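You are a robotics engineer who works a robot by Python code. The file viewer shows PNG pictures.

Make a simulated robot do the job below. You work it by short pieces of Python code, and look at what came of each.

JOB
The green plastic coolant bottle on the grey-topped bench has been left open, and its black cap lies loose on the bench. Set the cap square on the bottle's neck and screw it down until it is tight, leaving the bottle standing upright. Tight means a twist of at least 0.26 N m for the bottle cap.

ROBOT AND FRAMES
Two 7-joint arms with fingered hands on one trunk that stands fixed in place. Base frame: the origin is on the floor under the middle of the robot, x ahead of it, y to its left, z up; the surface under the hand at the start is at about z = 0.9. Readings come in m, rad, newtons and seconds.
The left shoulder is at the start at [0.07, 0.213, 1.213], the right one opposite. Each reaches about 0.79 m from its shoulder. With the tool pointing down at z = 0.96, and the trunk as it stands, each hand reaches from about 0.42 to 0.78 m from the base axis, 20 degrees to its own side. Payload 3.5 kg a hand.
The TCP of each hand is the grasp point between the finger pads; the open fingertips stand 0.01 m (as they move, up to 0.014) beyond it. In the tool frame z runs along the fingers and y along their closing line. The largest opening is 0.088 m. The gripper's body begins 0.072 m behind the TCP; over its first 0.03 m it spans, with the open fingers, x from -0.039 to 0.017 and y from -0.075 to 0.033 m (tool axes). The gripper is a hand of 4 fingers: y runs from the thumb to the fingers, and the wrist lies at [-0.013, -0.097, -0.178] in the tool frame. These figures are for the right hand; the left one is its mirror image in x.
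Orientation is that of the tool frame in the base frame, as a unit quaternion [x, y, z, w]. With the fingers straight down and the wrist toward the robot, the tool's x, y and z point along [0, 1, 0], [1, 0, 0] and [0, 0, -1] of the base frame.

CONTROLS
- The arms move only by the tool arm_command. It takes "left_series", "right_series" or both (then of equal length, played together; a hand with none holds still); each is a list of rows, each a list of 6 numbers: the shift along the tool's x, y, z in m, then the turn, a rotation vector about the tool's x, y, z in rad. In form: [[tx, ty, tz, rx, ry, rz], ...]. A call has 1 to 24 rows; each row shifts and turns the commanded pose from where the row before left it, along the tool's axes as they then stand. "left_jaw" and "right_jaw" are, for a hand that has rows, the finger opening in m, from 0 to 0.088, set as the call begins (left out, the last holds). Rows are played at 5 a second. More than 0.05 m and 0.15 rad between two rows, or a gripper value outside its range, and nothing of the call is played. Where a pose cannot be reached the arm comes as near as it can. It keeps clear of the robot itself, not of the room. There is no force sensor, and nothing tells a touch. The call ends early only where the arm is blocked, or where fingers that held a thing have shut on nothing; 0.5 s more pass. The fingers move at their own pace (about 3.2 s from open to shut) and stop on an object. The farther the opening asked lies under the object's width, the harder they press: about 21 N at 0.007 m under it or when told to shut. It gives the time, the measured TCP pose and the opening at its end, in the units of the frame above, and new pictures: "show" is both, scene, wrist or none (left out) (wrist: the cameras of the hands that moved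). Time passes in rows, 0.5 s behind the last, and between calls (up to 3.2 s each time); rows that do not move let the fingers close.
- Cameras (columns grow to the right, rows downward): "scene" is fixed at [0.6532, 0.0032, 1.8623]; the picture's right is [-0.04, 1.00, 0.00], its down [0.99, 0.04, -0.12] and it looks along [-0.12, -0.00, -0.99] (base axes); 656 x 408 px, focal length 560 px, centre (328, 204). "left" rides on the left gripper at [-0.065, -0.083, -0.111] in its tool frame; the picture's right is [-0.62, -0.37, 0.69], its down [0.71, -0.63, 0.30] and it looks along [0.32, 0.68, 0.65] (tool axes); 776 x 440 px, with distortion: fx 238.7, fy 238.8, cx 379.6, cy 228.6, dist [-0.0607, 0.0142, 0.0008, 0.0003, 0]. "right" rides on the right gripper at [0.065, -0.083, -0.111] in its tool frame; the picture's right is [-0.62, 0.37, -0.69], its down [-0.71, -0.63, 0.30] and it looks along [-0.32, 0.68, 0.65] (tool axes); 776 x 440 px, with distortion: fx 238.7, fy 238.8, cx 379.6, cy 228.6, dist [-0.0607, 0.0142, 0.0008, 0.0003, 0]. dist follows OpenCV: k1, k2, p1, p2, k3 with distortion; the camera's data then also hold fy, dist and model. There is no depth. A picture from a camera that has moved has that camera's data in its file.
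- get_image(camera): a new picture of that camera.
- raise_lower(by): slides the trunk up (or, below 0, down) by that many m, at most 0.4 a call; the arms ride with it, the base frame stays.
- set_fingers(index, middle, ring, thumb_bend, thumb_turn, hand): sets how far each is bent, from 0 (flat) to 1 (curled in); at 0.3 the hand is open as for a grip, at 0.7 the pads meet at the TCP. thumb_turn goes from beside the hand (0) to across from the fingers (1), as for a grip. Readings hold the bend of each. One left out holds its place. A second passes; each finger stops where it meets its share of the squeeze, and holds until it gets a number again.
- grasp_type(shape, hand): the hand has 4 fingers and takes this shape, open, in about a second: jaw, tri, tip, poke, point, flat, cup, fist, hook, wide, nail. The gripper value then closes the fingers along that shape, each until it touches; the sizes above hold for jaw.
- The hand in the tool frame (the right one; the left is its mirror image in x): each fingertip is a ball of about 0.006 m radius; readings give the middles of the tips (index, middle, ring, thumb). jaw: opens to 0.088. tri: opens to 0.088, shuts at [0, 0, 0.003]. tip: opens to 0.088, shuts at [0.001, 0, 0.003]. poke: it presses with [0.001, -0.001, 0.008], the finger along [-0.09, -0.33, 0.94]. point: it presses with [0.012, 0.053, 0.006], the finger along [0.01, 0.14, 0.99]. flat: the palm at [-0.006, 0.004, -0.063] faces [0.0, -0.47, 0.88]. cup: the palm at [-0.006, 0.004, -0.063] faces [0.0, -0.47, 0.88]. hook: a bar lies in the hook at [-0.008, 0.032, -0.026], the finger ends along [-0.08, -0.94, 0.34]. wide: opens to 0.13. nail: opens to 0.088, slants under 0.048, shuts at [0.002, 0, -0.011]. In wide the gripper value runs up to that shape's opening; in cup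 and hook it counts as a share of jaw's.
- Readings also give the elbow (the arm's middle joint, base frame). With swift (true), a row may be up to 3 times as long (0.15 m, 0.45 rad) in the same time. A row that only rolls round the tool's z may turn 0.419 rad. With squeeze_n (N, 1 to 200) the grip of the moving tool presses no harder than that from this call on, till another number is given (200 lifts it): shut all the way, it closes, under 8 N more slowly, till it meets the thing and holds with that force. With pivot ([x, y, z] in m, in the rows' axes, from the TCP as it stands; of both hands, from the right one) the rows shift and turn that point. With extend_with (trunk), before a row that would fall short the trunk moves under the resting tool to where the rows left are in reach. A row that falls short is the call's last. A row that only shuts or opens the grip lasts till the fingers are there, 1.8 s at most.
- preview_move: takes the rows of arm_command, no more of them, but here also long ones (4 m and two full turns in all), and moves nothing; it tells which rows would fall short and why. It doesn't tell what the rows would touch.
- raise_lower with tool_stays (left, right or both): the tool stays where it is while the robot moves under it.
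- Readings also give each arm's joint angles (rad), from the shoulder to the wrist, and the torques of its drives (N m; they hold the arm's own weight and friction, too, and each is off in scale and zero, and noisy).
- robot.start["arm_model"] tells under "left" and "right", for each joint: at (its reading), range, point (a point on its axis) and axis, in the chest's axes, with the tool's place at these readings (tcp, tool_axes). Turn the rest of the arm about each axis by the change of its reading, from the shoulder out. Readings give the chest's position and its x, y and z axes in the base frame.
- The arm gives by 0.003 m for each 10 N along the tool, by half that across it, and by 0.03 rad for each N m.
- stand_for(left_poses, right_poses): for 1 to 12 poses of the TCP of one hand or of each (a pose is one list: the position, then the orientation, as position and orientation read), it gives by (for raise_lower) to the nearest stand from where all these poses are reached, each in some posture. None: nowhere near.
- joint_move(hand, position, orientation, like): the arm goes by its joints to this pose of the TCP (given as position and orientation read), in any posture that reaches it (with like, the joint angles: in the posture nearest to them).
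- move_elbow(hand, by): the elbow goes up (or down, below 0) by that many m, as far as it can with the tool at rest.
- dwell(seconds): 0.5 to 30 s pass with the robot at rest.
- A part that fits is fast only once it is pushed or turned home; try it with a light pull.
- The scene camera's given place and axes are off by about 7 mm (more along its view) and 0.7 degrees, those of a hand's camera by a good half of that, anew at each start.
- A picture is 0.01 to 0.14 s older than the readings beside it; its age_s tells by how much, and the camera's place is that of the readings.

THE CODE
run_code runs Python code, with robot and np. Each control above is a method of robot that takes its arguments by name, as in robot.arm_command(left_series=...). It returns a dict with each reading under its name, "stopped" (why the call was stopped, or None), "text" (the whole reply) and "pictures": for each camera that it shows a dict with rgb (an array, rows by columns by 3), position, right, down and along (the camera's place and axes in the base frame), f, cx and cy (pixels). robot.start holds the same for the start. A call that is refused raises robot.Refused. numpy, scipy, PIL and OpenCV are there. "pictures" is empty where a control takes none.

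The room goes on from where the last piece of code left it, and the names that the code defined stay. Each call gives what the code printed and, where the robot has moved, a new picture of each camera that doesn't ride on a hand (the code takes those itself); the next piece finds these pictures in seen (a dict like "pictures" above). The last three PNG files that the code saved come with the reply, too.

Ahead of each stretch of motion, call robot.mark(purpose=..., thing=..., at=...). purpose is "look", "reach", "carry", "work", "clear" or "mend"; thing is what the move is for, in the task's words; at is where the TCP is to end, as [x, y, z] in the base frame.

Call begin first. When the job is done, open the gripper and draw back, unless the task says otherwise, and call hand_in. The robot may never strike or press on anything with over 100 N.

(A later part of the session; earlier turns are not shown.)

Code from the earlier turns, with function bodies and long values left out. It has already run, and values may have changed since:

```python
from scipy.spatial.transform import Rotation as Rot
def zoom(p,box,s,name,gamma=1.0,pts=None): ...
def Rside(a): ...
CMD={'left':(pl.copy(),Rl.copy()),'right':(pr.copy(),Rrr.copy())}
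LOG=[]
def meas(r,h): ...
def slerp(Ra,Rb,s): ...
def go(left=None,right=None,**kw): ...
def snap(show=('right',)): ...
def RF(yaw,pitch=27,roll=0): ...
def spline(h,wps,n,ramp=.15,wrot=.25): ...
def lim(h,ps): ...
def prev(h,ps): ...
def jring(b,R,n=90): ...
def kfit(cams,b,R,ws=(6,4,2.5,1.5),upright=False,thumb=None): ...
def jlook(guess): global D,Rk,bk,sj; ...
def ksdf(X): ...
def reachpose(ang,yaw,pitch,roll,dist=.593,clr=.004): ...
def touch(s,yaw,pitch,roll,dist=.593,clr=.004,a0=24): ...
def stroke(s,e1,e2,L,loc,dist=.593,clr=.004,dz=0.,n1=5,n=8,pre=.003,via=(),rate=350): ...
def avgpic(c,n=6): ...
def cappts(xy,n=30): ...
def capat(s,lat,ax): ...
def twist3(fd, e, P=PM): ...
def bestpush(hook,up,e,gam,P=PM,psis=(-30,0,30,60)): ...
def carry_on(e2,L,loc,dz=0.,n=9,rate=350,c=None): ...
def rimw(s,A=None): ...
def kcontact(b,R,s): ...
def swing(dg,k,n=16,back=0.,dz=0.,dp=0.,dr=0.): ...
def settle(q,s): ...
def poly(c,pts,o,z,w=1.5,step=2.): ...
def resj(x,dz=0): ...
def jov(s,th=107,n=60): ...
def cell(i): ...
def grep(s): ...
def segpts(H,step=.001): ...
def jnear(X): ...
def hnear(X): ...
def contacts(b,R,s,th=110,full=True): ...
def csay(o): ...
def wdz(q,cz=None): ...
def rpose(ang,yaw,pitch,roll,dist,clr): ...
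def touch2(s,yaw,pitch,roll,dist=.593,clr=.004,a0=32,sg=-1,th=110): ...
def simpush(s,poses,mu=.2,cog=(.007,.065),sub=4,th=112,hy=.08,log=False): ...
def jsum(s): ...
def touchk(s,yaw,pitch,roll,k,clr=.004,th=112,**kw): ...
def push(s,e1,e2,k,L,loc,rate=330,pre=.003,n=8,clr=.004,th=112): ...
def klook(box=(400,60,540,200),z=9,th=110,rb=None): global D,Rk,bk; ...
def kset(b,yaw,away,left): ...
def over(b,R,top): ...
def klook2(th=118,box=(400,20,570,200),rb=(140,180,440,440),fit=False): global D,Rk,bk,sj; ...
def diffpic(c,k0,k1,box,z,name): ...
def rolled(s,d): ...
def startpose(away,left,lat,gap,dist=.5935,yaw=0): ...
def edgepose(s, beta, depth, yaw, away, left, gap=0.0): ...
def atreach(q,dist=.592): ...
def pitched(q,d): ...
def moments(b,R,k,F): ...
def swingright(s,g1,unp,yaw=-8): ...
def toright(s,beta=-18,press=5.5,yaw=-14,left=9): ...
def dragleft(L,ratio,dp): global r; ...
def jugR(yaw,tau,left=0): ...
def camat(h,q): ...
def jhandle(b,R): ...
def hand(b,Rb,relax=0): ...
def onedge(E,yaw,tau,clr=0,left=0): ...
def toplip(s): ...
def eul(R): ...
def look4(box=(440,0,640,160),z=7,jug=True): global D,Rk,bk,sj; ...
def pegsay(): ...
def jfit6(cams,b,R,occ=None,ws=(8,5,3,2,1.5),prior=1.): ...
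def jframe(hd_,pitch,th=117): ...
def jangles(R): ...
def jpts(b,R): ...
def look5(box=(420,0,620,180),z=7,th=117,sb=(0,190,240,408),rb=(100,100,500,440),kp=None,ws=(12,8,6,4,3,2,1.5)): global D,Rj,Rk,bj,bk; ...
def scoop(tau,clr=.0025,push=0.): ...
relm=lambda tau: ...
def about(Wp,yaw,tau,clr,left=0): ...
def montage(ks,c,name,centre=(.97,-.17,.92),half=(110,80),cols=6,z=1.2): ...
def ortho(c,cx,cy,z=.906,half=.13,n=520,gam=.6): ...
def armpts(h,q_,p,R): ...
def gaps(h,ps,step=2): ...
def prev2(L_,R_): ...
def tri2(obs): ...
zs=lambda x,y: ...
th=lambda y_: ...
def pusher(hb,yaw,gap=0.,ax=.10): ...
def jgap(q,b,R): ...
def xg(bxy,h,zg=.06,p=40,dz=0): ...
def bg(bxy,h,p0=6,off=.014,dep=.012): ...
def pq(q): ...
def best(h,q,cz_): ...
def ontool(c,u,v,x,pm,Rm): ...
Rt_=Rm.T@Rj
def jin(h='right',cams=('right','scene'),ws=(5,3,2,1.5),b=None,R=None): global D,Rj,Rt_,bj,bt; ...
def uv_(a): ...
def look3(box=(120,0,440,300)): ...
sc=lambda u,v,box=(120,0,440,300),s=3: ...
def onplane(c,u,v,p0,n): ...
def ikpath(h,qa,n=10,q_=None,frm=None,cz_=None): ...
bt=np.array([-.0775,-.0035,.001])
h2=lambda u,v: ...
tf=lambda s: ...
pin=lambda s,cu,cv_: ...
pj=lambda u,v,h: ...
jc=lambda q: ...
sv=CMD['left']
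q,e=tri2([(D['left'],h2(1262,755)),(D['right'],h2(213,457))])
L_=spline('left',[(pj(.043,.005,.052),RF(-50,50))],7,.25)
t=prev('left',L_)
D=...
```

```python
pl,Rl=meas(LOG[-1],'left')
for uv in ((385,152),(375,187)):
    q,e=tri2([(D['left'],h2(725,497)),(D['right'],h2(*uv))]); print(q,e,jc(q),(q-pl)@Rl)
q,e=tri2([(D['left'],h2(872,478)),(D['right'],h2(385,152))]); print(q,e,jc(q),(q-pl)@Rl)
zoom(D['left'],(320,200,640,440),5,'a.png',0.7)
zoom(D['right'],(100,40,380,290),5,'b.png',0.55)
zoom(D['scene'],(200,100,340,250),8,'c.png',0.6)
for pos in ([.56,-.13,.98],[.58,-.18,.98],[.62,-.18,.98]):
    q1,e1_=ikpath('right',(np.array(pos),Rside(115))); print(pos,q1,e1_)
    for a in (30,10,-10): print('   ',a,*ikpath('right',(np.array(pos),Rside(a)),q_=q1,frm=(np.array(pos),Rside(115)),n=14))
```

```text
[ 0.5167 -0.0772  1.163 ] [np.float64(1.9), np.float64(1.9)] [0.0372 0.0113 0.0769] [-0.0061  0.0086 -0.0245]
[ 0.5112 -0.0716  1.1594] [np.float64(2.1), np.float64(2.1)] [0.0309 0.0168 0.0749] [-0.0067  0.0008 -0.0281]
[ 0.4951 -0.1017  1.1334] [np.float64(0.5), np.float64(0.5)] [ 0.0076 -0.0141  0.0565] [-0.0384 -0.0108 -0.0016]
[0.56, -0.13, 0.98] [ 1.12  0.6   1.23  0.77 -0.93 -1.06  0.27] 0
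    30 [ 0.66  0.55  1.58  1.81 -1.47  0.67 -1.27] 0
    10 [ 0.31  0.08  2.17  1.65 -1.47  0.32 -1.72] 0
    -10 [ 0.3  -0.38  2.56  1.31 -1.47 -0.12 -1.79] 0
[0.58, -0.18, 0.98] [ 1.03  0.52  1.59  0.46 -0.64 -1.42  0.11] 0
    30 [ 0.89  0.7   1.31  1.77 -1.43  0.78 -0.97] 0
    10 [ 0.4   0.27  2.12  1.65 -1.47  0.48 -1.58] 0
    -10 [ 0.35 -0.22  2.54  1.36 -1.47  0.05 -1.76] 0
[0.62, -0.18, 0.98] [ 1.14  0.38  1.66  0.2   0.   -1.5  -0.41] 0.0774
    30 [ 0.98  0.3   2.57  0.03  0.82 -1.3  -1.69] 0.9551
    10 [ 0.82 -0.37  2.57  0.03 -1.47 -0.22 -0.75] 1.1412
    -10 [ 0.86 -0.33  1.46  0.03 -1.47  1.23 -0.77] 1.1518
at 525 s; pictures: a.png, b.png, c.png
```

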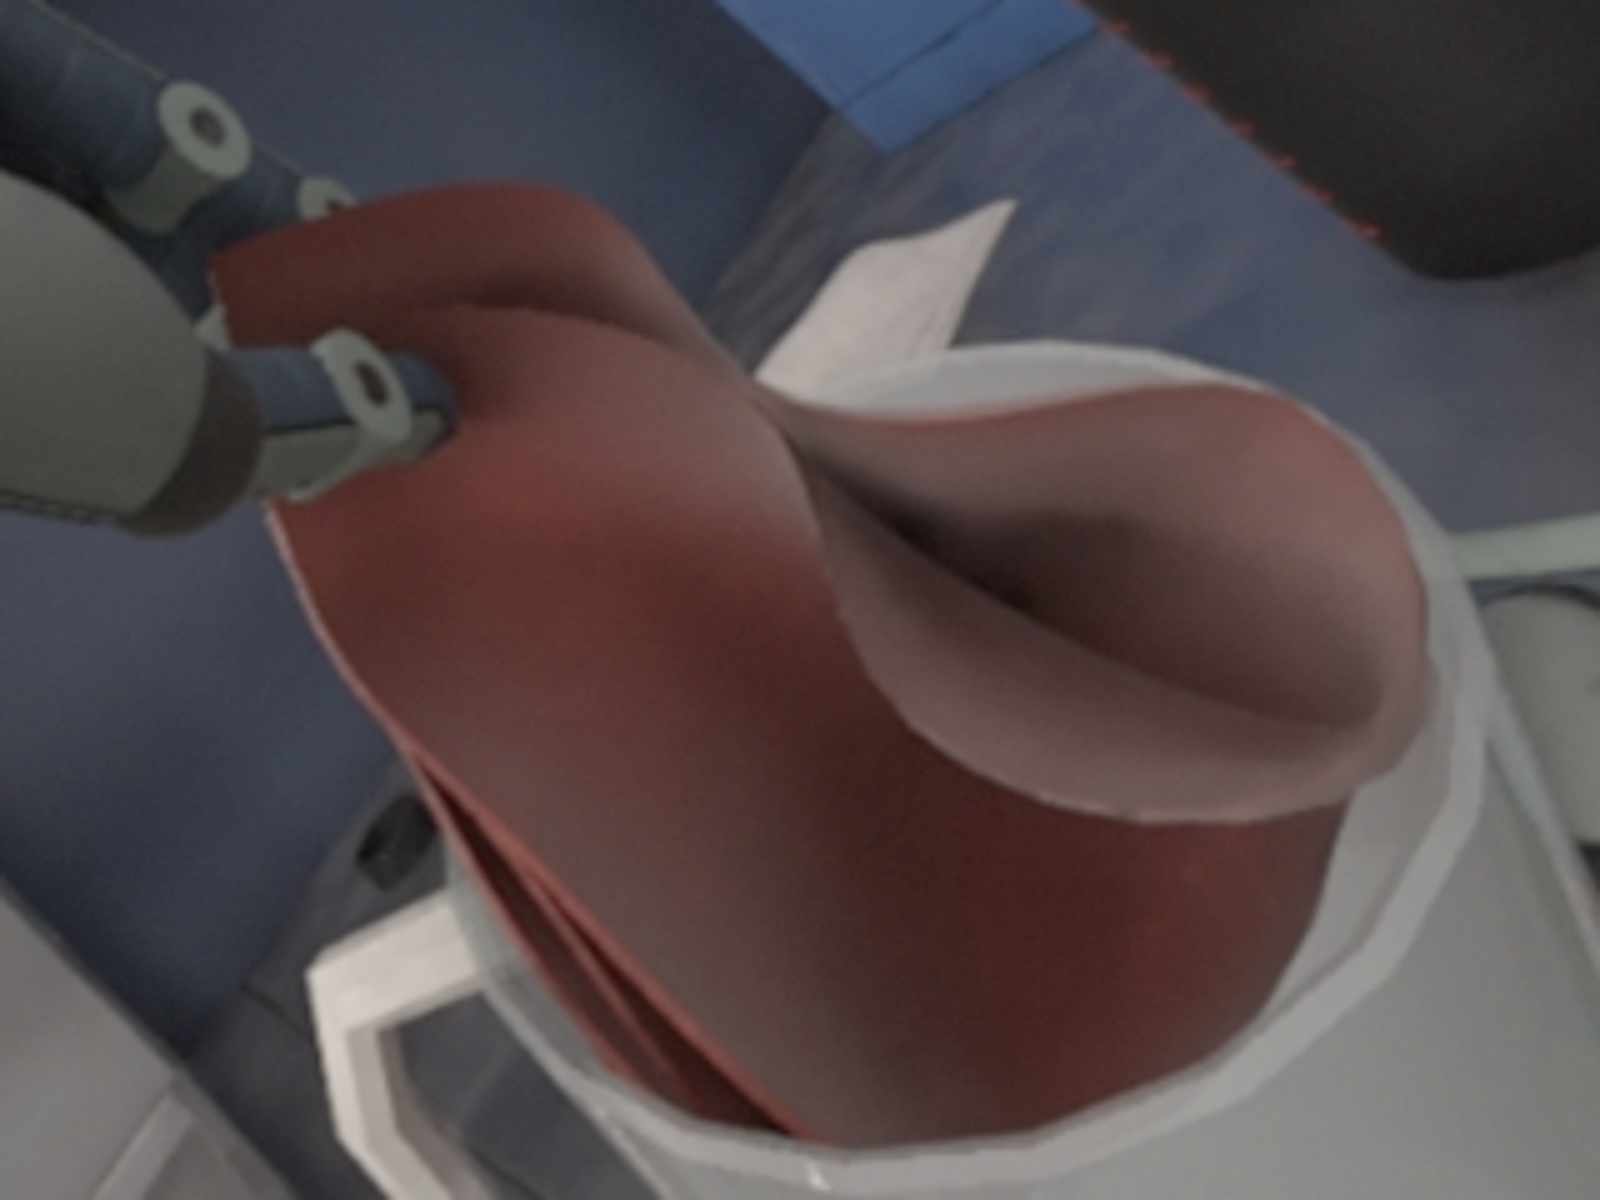

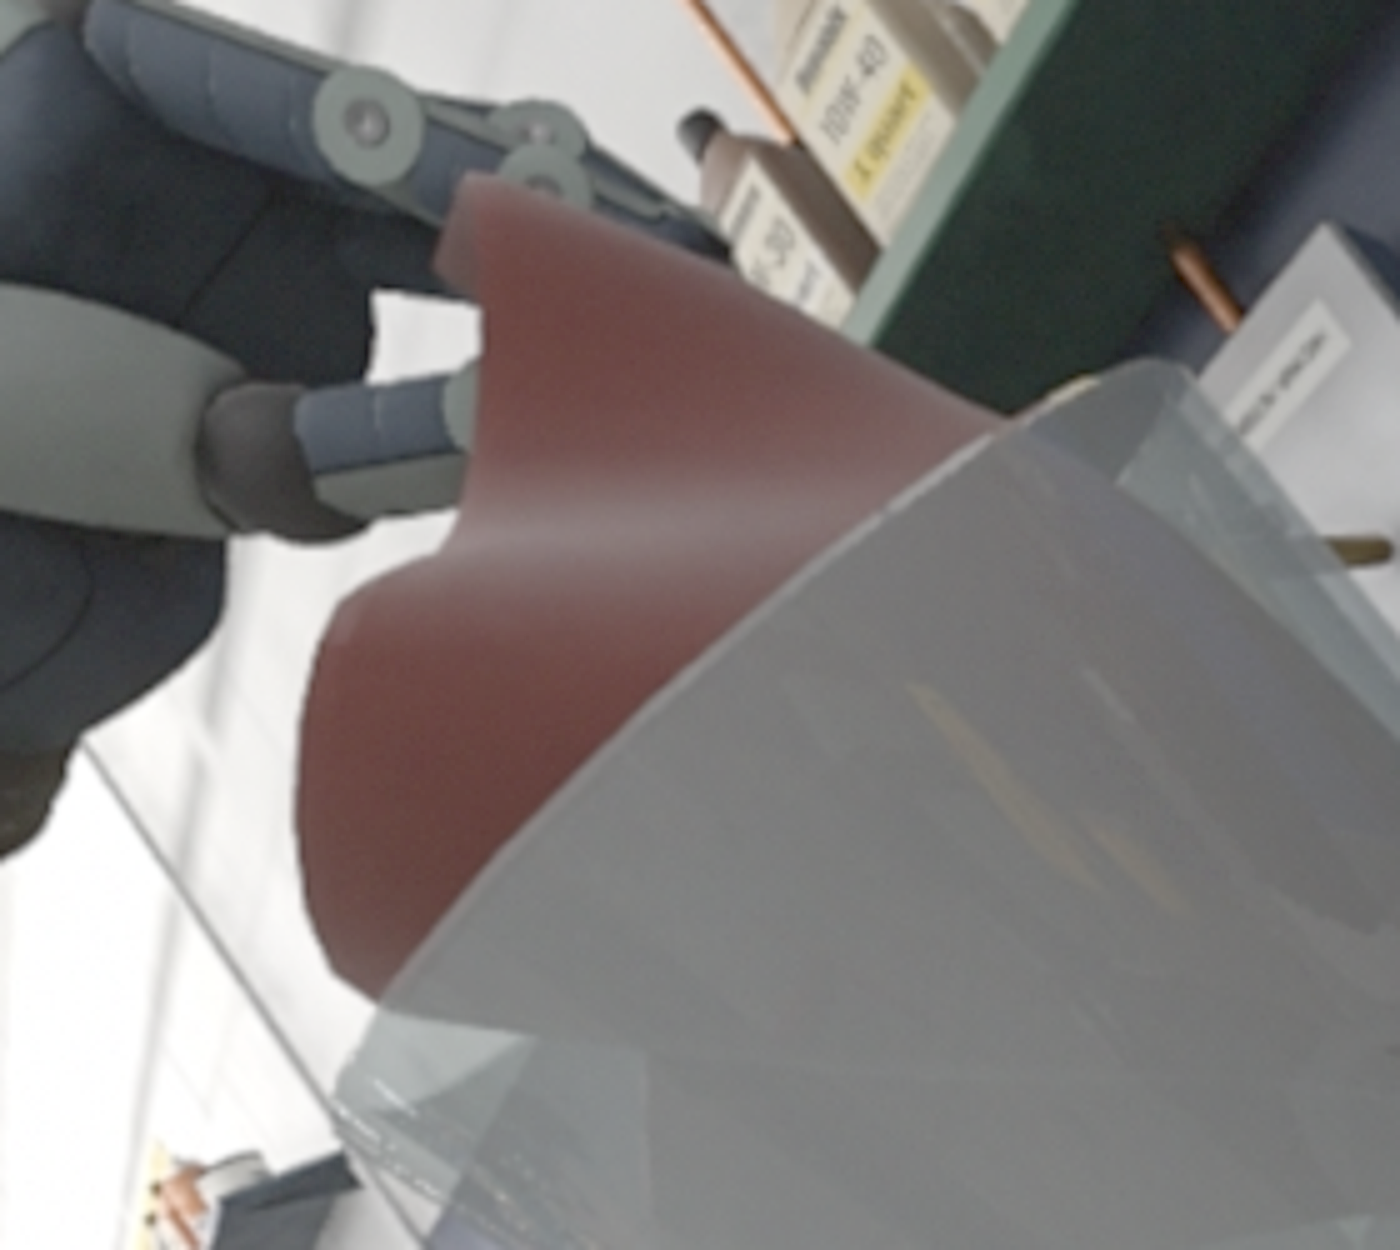

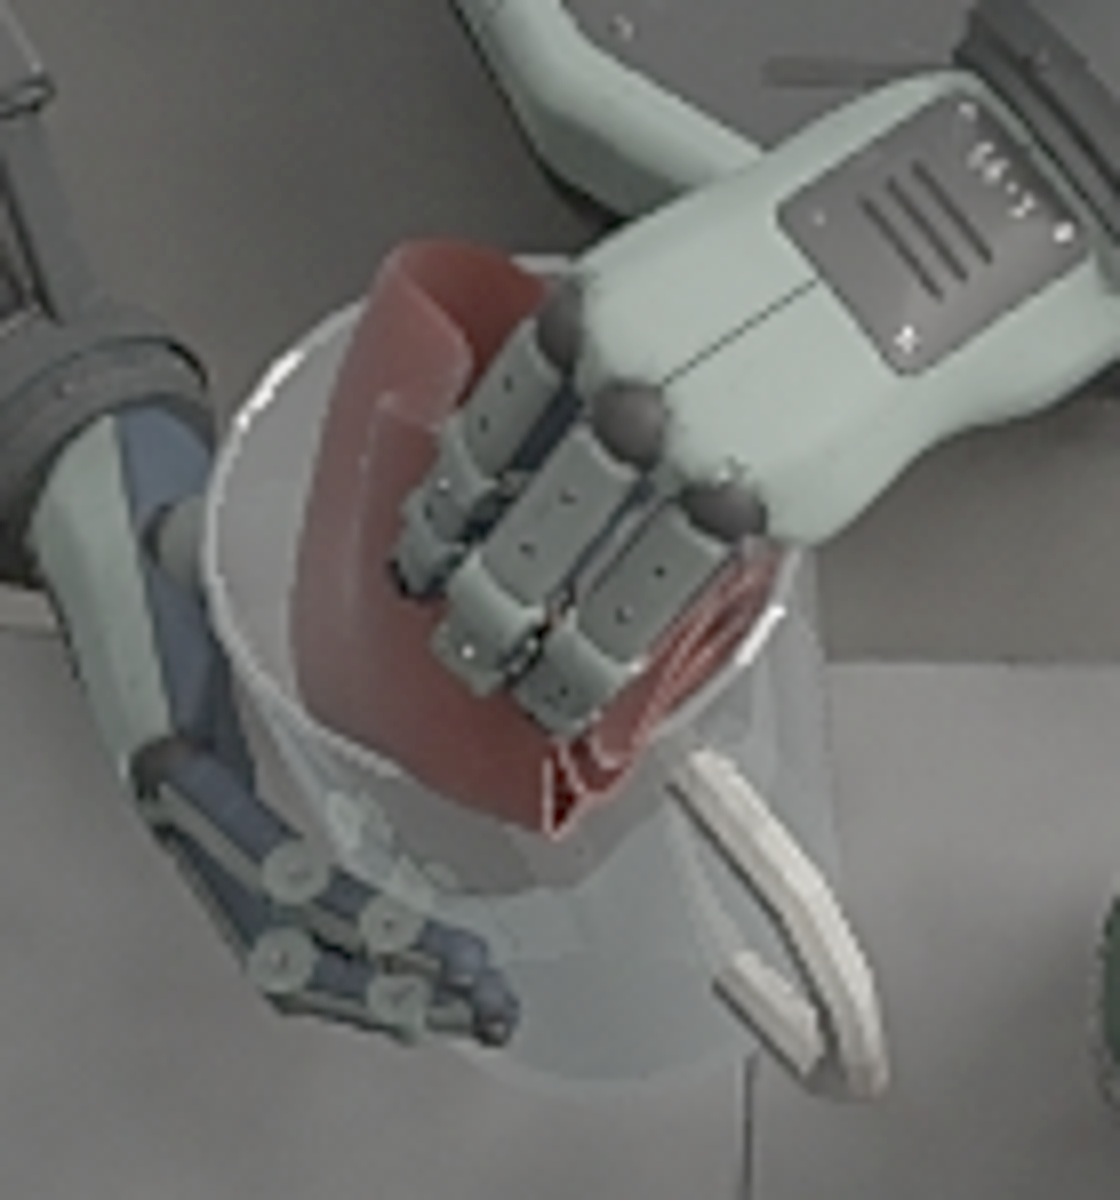

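```python
SHOW=['left','right']
pm,Rm=meas(LOG[-1],'right')
# jug pose in the hand from the rim in the scene and left pictures
Rup=lambda a:Rot.align_vectors([[0,0,1]],[Rside(a)@Rt_[:,2]])[0].as_matrix()@Rside(a)
R2=Rup(85); b2=np.array([.555,-.10,.912]); P2=b2-R2@bt; M2=b2+[0,0,.16]
Lp=M2+.045*uv_(12)+[0,0,.056]
R_=spline('right',[(P2,R2)],9,.3); L_=spline('left',[(Lp,RF(-45,28))],9,.3)
t=prev2(L_,R_); print(t[:60],gaps('right',R_),gaps('left',L_))
if t.startswith('every'):
    r=go(left=L_,right=R_)
    r=go(left=[L_[-1]],left_jaw=.035)
    D=snap(()); pm,Rm=meas(r,'right'); bj,Rj=pm+Rm@bt,Rm@Rt_; look3()
```

```text
every row is in reach
left fingertips at the last pose, as n ('bottle 0.137 black 0.102 table 0.022 ikerr -0.000', array([ 1.3 ,  0.81,  0.91,  1.53, -0.91, -0.13, -0.11])) ('bottle 0.087 black 0.284 table 0.241 ikerr -0.000', array([ 1.75,  0.37,  1.56,  1.57,  0.57,  0.3 , -1.23]))
t 526.9 stopped None chest [0.0044, -0.001, 1.2114]
left [ 0.5974 -0.0926  1.127 ] err mm [-1.6 -2.  -1. ] rot [0.0041 0.0022 0.0058] w 0.0 bend [0.7, 0.71, 0.72, 0.7, 1.0]
   tips [[-0.0076, 0.0028, 0.0036], [0.01, 0.0025, 0.0038], [0.0227, -0.0001, 0.0008], [-0.0008, -0.0127, 0.0039]]
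   q [1.768, 0.361, 1.531, 1.583, 0.562, 0.305, -1.21] tau [13.92, 0.66, 7.31, -1.38, -1.29, 0.36, 0.12]
right [ 0.5575 -0.1054  0.9876] err mm [-0.1  1.6 -1.6] rot [-0.0033  0.0031  0.0012] w 0.0985 bend [0.3, 0.28, 0.3, 0.01, 0.97]
   tips [[0.0054, 0.0517, 0.0002], [-0.0094, 0.053, 0.0001], [-0.0229, 0.0507, 0.0], [0.0, -0.0568, -0.0031]]
   q [1.297, 0.803, 0.897, 1.515, -0.922, -0.133, -0.101] tau [12.17, 1.94, 6.19, -0.15, -1.8, -0.15, 0.07]
t 528.1 stopped None chest [0.0043, -0.0008, 1.2114]
left [ 0.5976 -0.0924  1.1276] err mm [-1.4 -1.8 -0.4] rot [0.0043 0.0018 0.004 ] w 0.0343 bend [0.54, 0.54, 0.54, 0.54, 1.0]
   tips [[-0.0052, 0.0227, 0.0029], [0.0091, 0.0231, 0.0024], [0.0233, 0.0237, 0.0004], [-0.0001, -0.0249, 0.0028]]
   q [1.766, 0.363, 1.529, 1.583, 0.56, 0.305, -1.211] tau [13.8, -0.02, 7.35, -1.58, -1.27, 0.21, 0.12]
right [ 0.5579 -0.1054  0.9872] err mm [ 0.3  1.6 -2. ] rot [ 0.0015 -0.0002  0.0022] w 0.0985 bend [0.3, 0.28, 0.3, 0.02, 0.97]
   tips [[0.0054, 0.0517, 0.0002], [-0.0094, 0.053, 0.0001], [-0.0229, 0.0507, 0.0], [0.0, -0.0568, -0.0031]]
   q [1.293, 0.801, 0.899, 1.511, -0.925, -0.134, -0.099] tau [12.22, 2.09, 5.86, 0.37, -1.71, -0.06, 0.02]
at 528 s; pictures: scene, a.png, b.png, c.png
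```

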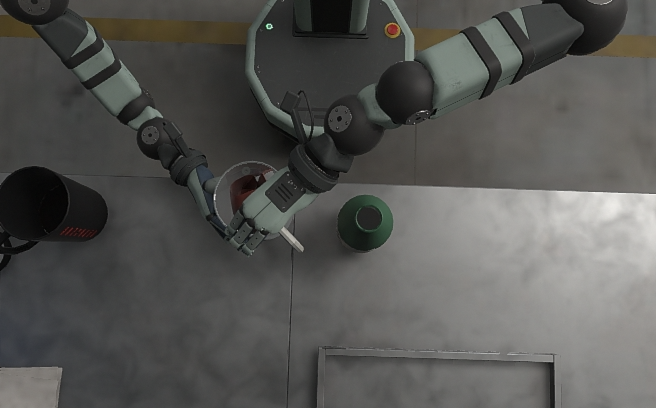

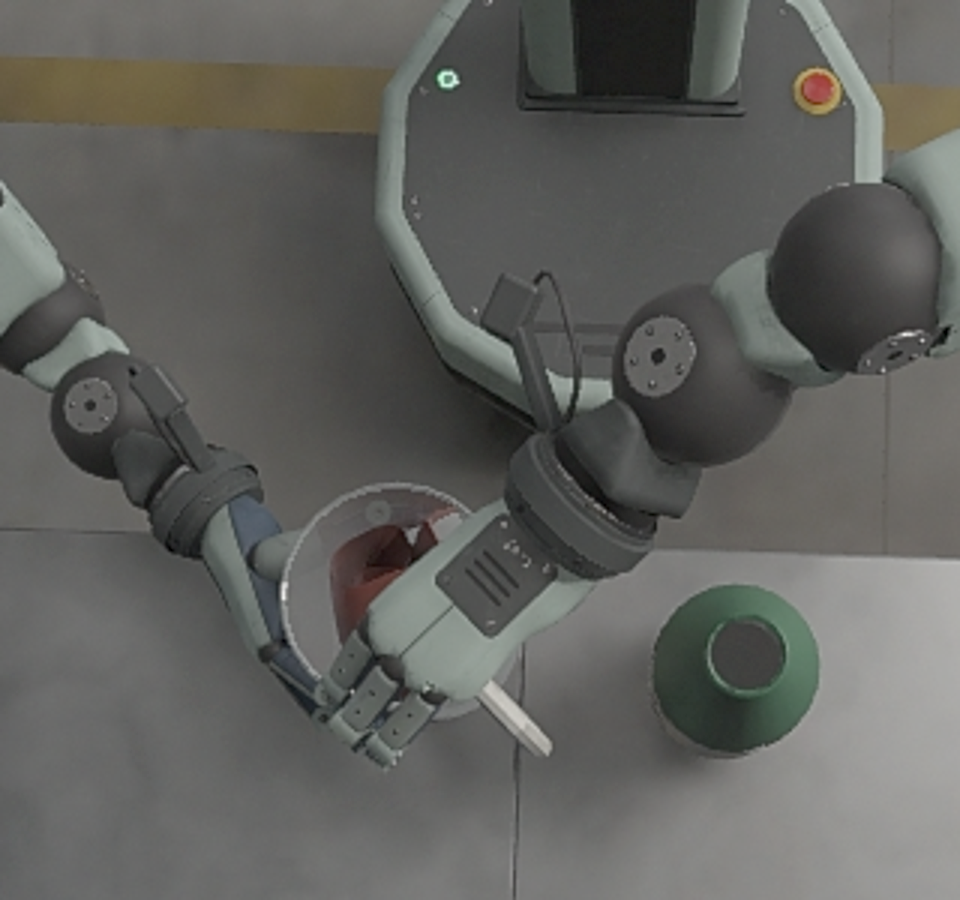

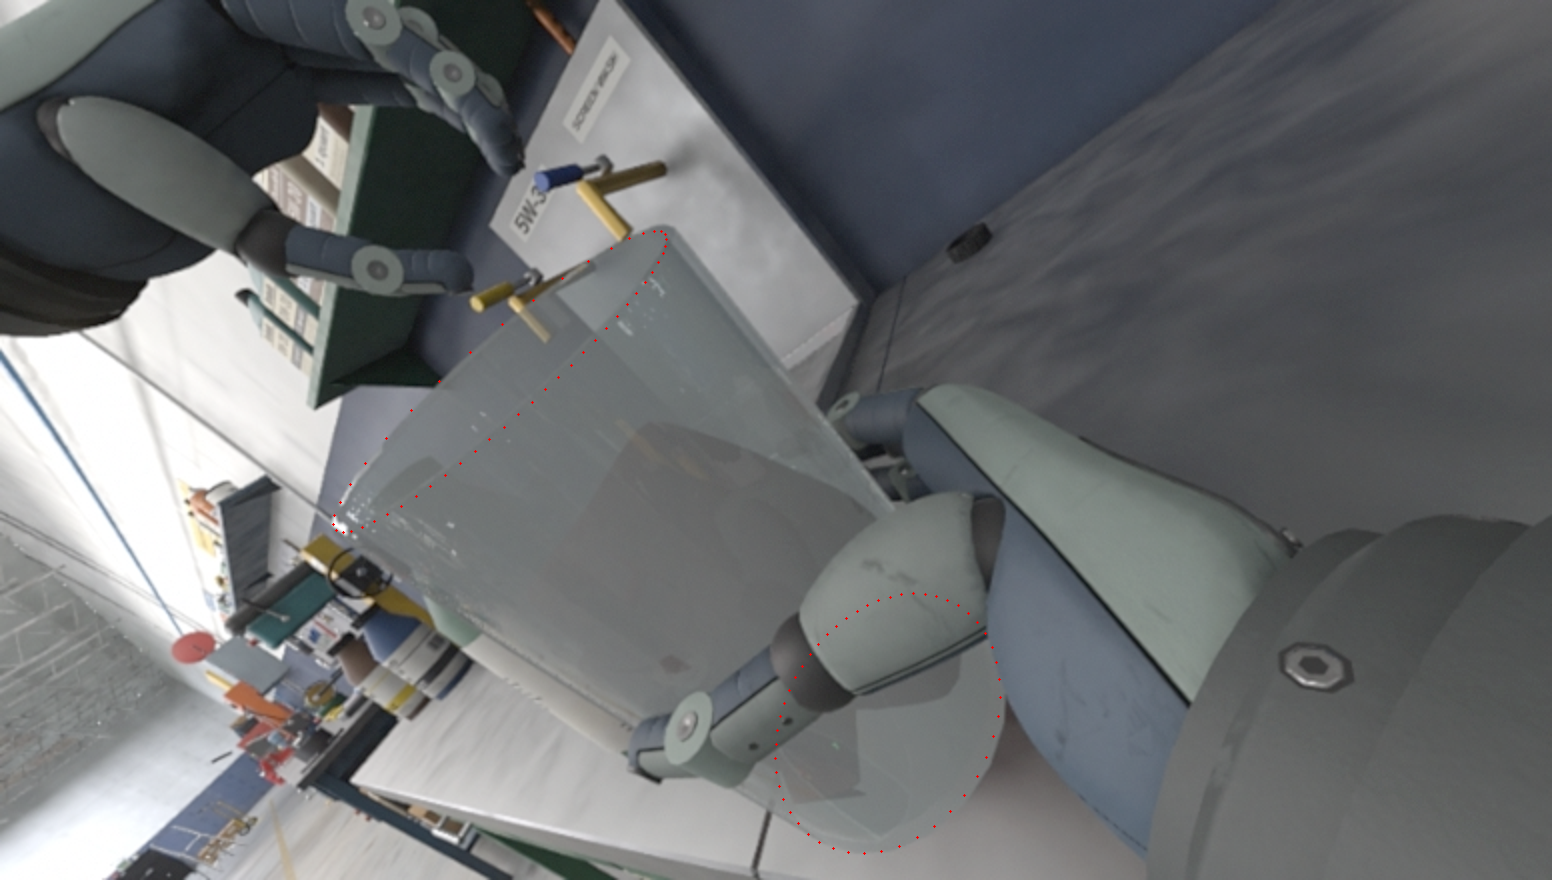

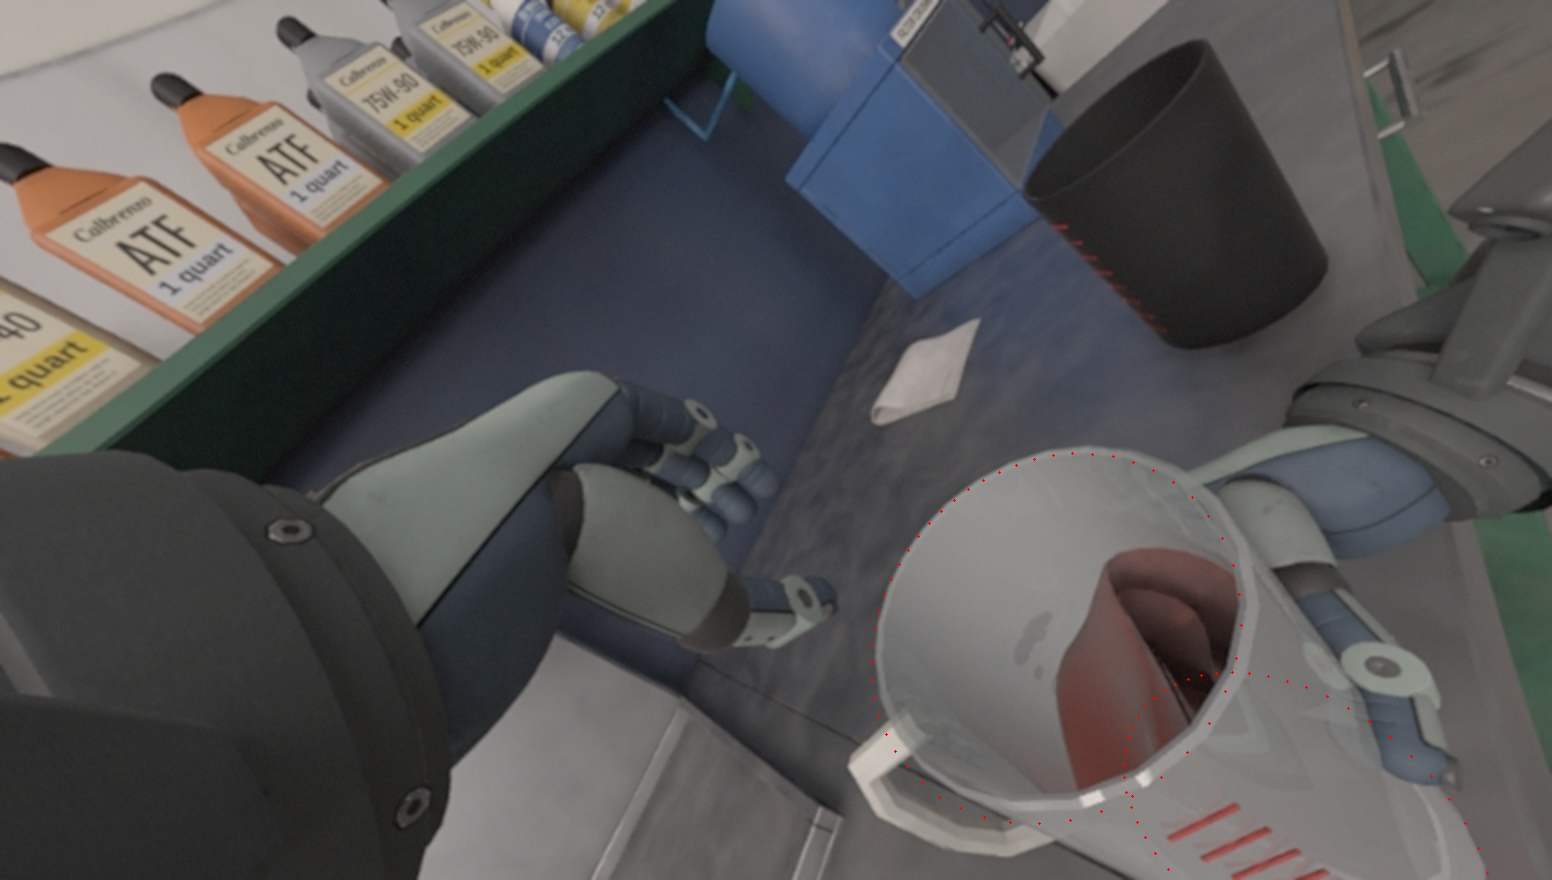

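```python
SHOW=['left']
L_=spline('left',[(np.array([.585,-.075,1.19]),RF(-45,28)),(np.array([.56,.03,1.25]),RF(-50,22))],10,.25)
t=prev('left',L_); print(lim('left',L_),t,gaps('left',L_))
robot.mark(purpose='mend',thing='rag',at=[.56,.03,1.25])
r=go(left=L_); D=snap(())
zoom(avgpic('scene'),(200,145,310,260),9,'a.png',0.6)
zoom(D['right'],(200,150,520,440),4,'b.png',0.9)
zoom(D['left'],(0,0,776,440),2,'c.png',0.7)
```

```text
(np.float64(0.029), np.float64(0.039)) every row is in reach
 ('bottle 0.096 black 0.287 table 0.259 ikerr -0.000', array([ 2.04,  0.65,  1.66,  1.62,  0.89, -0.16, -1.21]))
t 530.6 stopped None chest [0.0048, -0.0011, 1.2109]
left [0.5592 0.0276 1.2507] err mm [-0.8 -2.4  0.7] rot [-0.0017  0.0001  0.0006] w 0.0343 bend [0.55, 0.54, 0.54, 0.54, 1.0]
   tips [[-0.0052, 0.0227, 0.0029], [0.0091, 0.0231, 0.0024], [0.0233, 0.0237, 0.0004], [-0.0001, -0.0249, 0.0028]]
   q [2.046, 0.642, 1.663, 1.627, 0.89, -0.154, -1.201] tau [12.42, -1.08, 6.7, -2.22, -1.13, 0.21, 0.17]
at 531 s; pictures: scene, a.png, b.png, c.png
```

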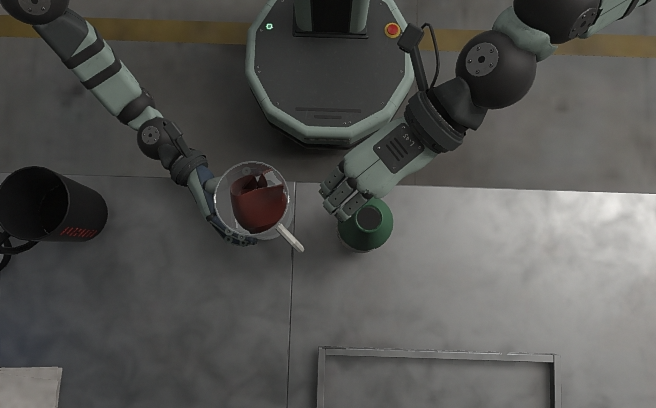

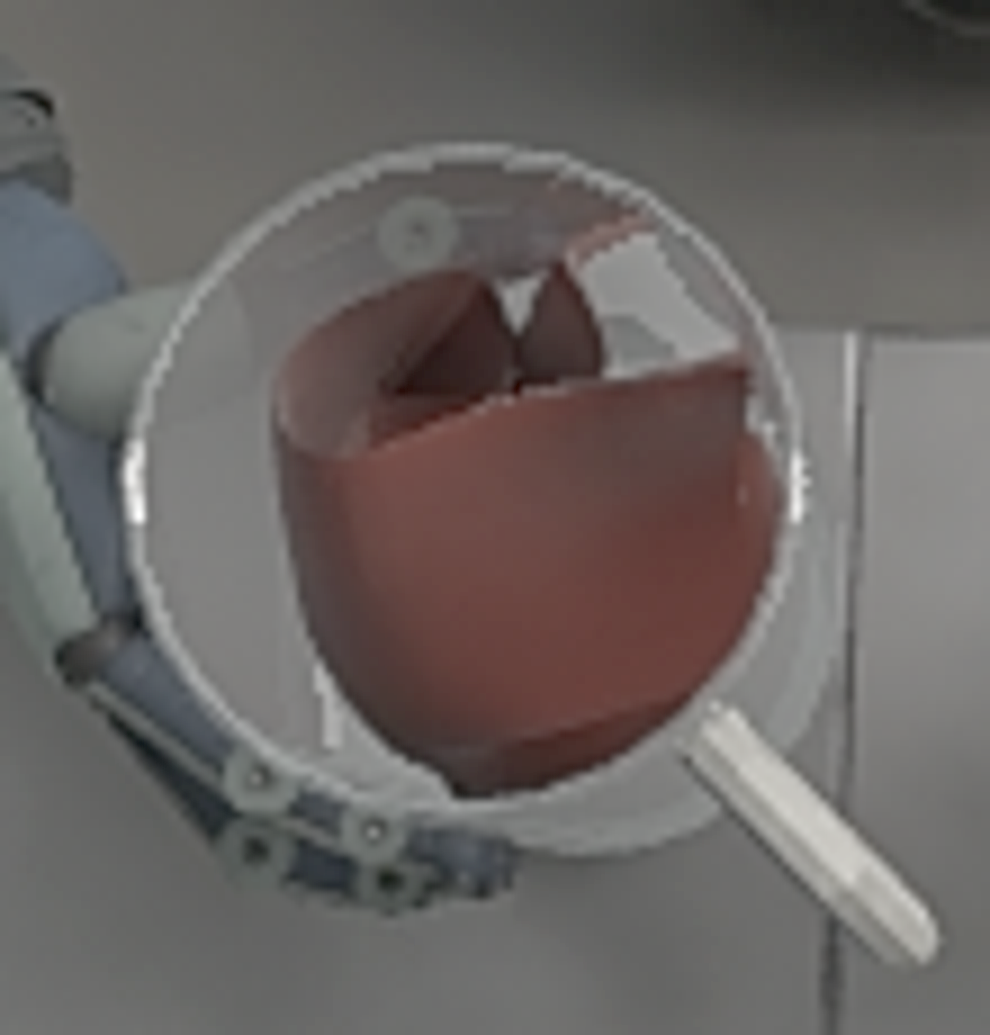

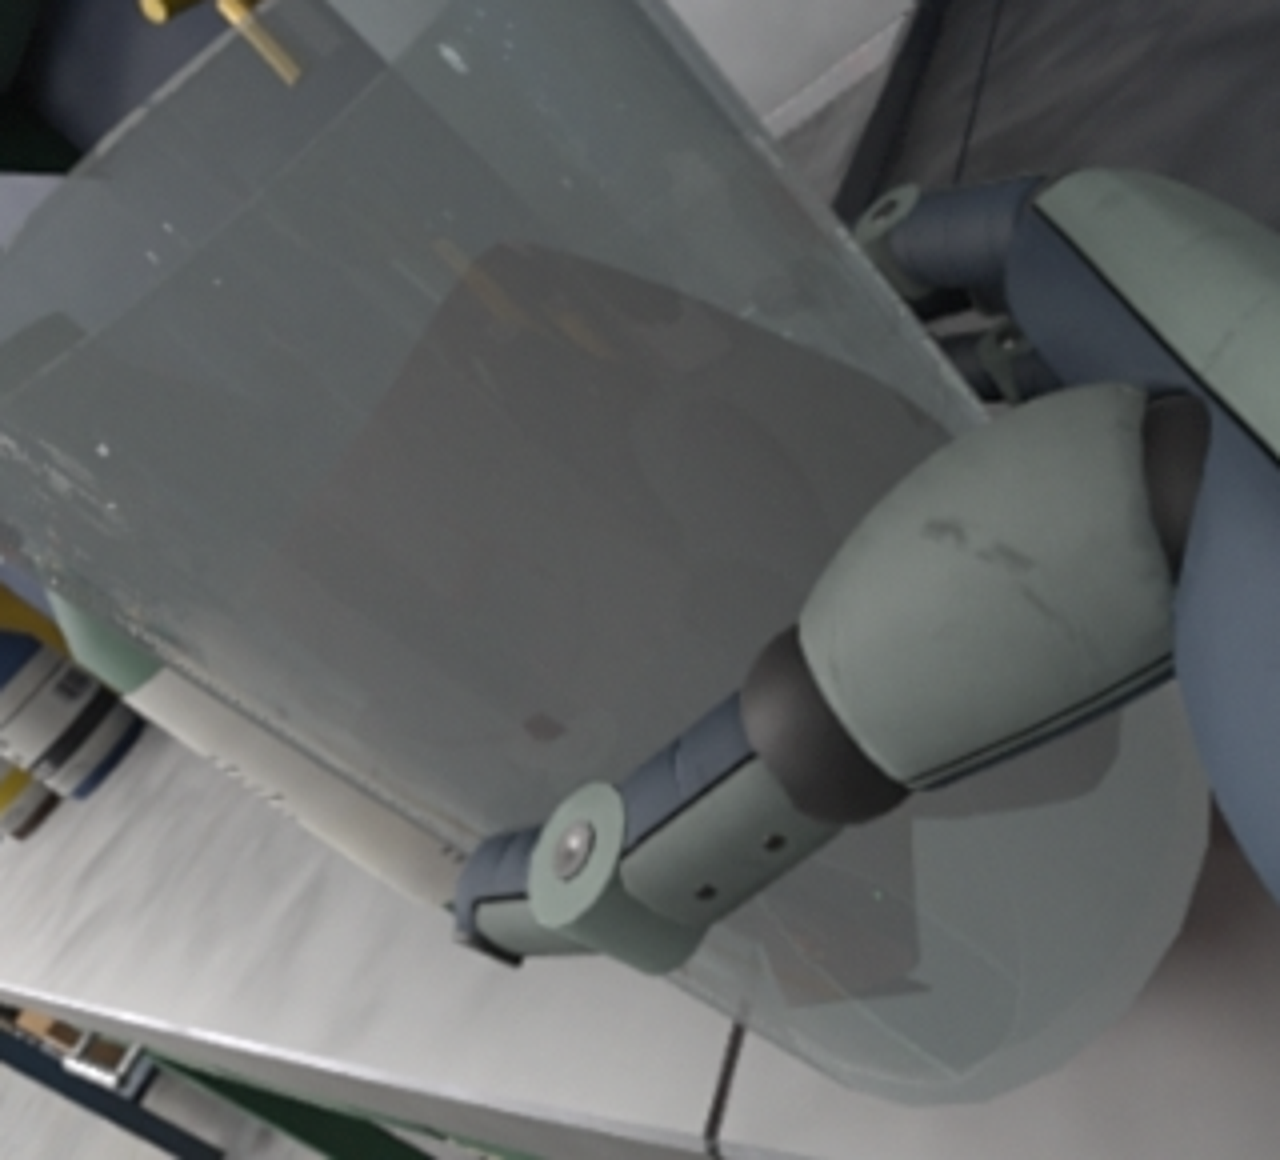

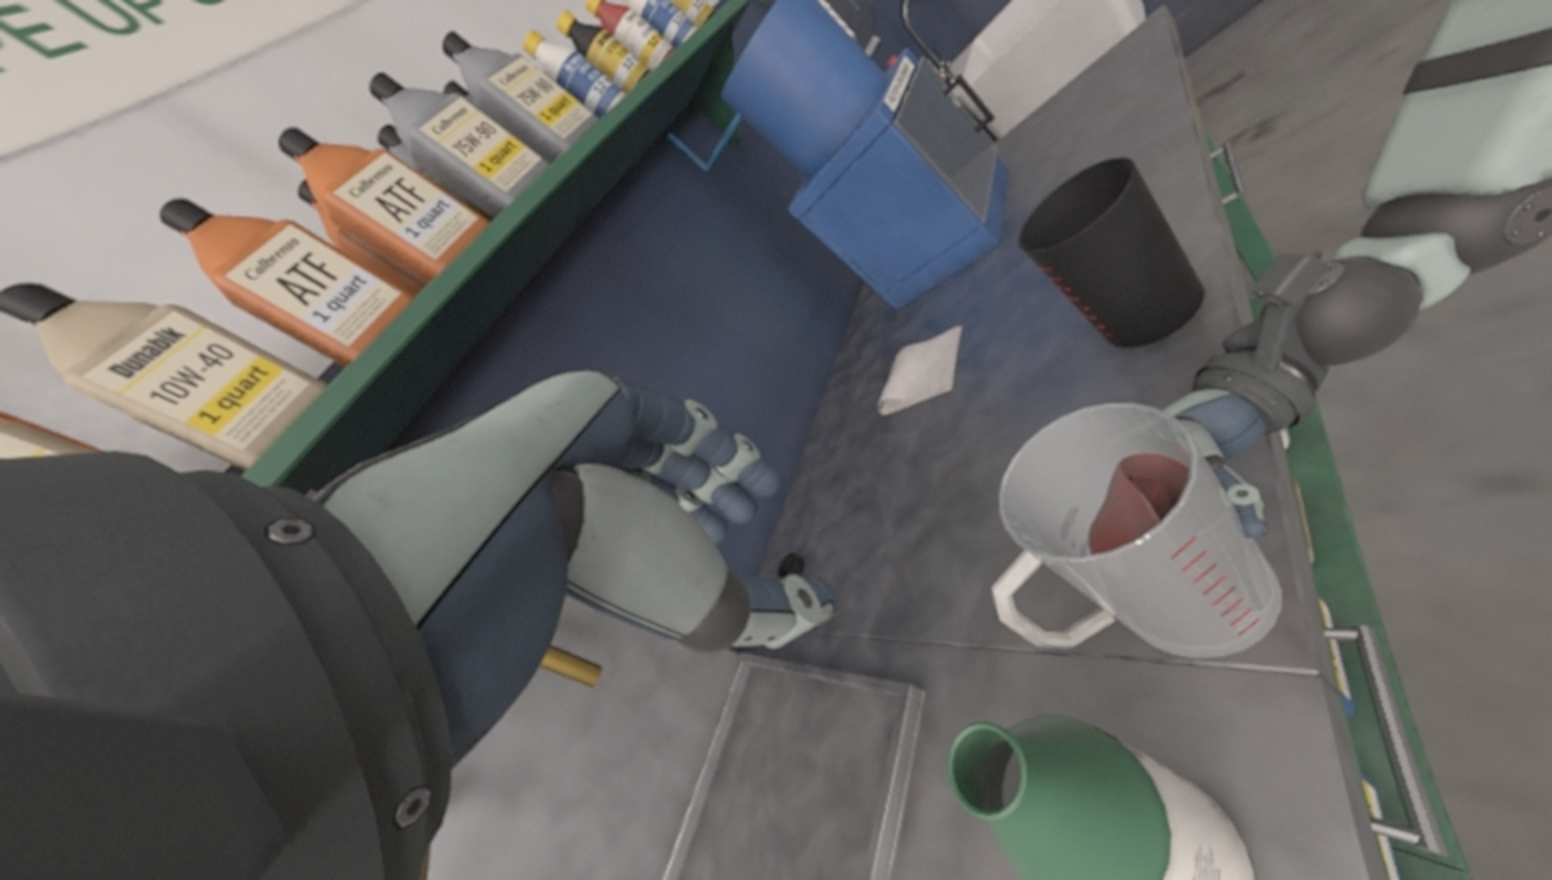

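```python
SHOW=['right']
def pourpose(lip,hd_,tilt,p=20):
    R=RF(hd_-90,p,-tilt); Rj_=R@Rt_; a=Rj_[:,2]; dn=np.array([0,0,-1.]); dn=dn-a*(dn@a); dn/=np.linalg.norm(dn)
    return np.array(lip)-(R@bt+.16*a+.0543*dn),R
w1=(np.array([.59,-.15,1.01]),slerp(CMD['right'][1],RF(0,20),.4)); w2=pourpose([.655,-.125,.925],90,-3); w3=pourpose([.665,-.135,.908],90,32)
ps=spline('right',[w1,w2,w3],22,.15)
print(lim('right',ps),gaps('right',ps),min(np.vstack([jring(p+R@bt,R@Rt_),jhandle(p+R@bt,R@Rt_)])[:,2].min() for p,R in ps),w3[1]@Rt_[:,2]); t=prev('right',ps); print(t)
if t.startswith('every') and lim('right',ps)[1]<.15:
    robot.mark(purpose='mend',thing='rag in the clear jug',at=list(map(float,w3[0])))
    r=go(right=ps); D=snap(()); pm,Rm=meas(r,'right'); bj,Rj=pm+Rm@bt,Rm@Rt_; look3((100,100,420,400))
```

```text
(np.float64(0.014), np.float64(0.122)) ('bottle 0.076 black 0.076 table 0.033 ikerr -0.000', array([ 2.03,  0.05,  0.63,  1.47,  0.9 ,  0.54, -0.44])) 0.9068316221078755 [ 0.0287  0.8097 -0.5861]
every row is in reach

t 536.0 stopped None chest [0.0045, 0.0002, 1.2119]
right [ 0.6639 -0.1652  1.0046] err mm [-0.6  0.7 -1.9] rot [-0.0041  0.0004 -0.0034] w 0.0979 bend [0.3, 0.28, 0.3, 0.09, 0.97]
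   tips [[0.0054, 0.0517, 0.0002], [-0.0078, 0.0532, 0.0019], [-0.0229, 0.0507, 0.0], [0.0004, -0.0569, -0.0019]]
   q [2.011, 0.073, 0.667, 1.464, 0.922, 0.564, -0.464] tau [16.21, 2.16, 3.4, -3.44, 0.33, 0.94, 0.02]
at 536 s; pictures: scene, a.png, b.png, c.png
```

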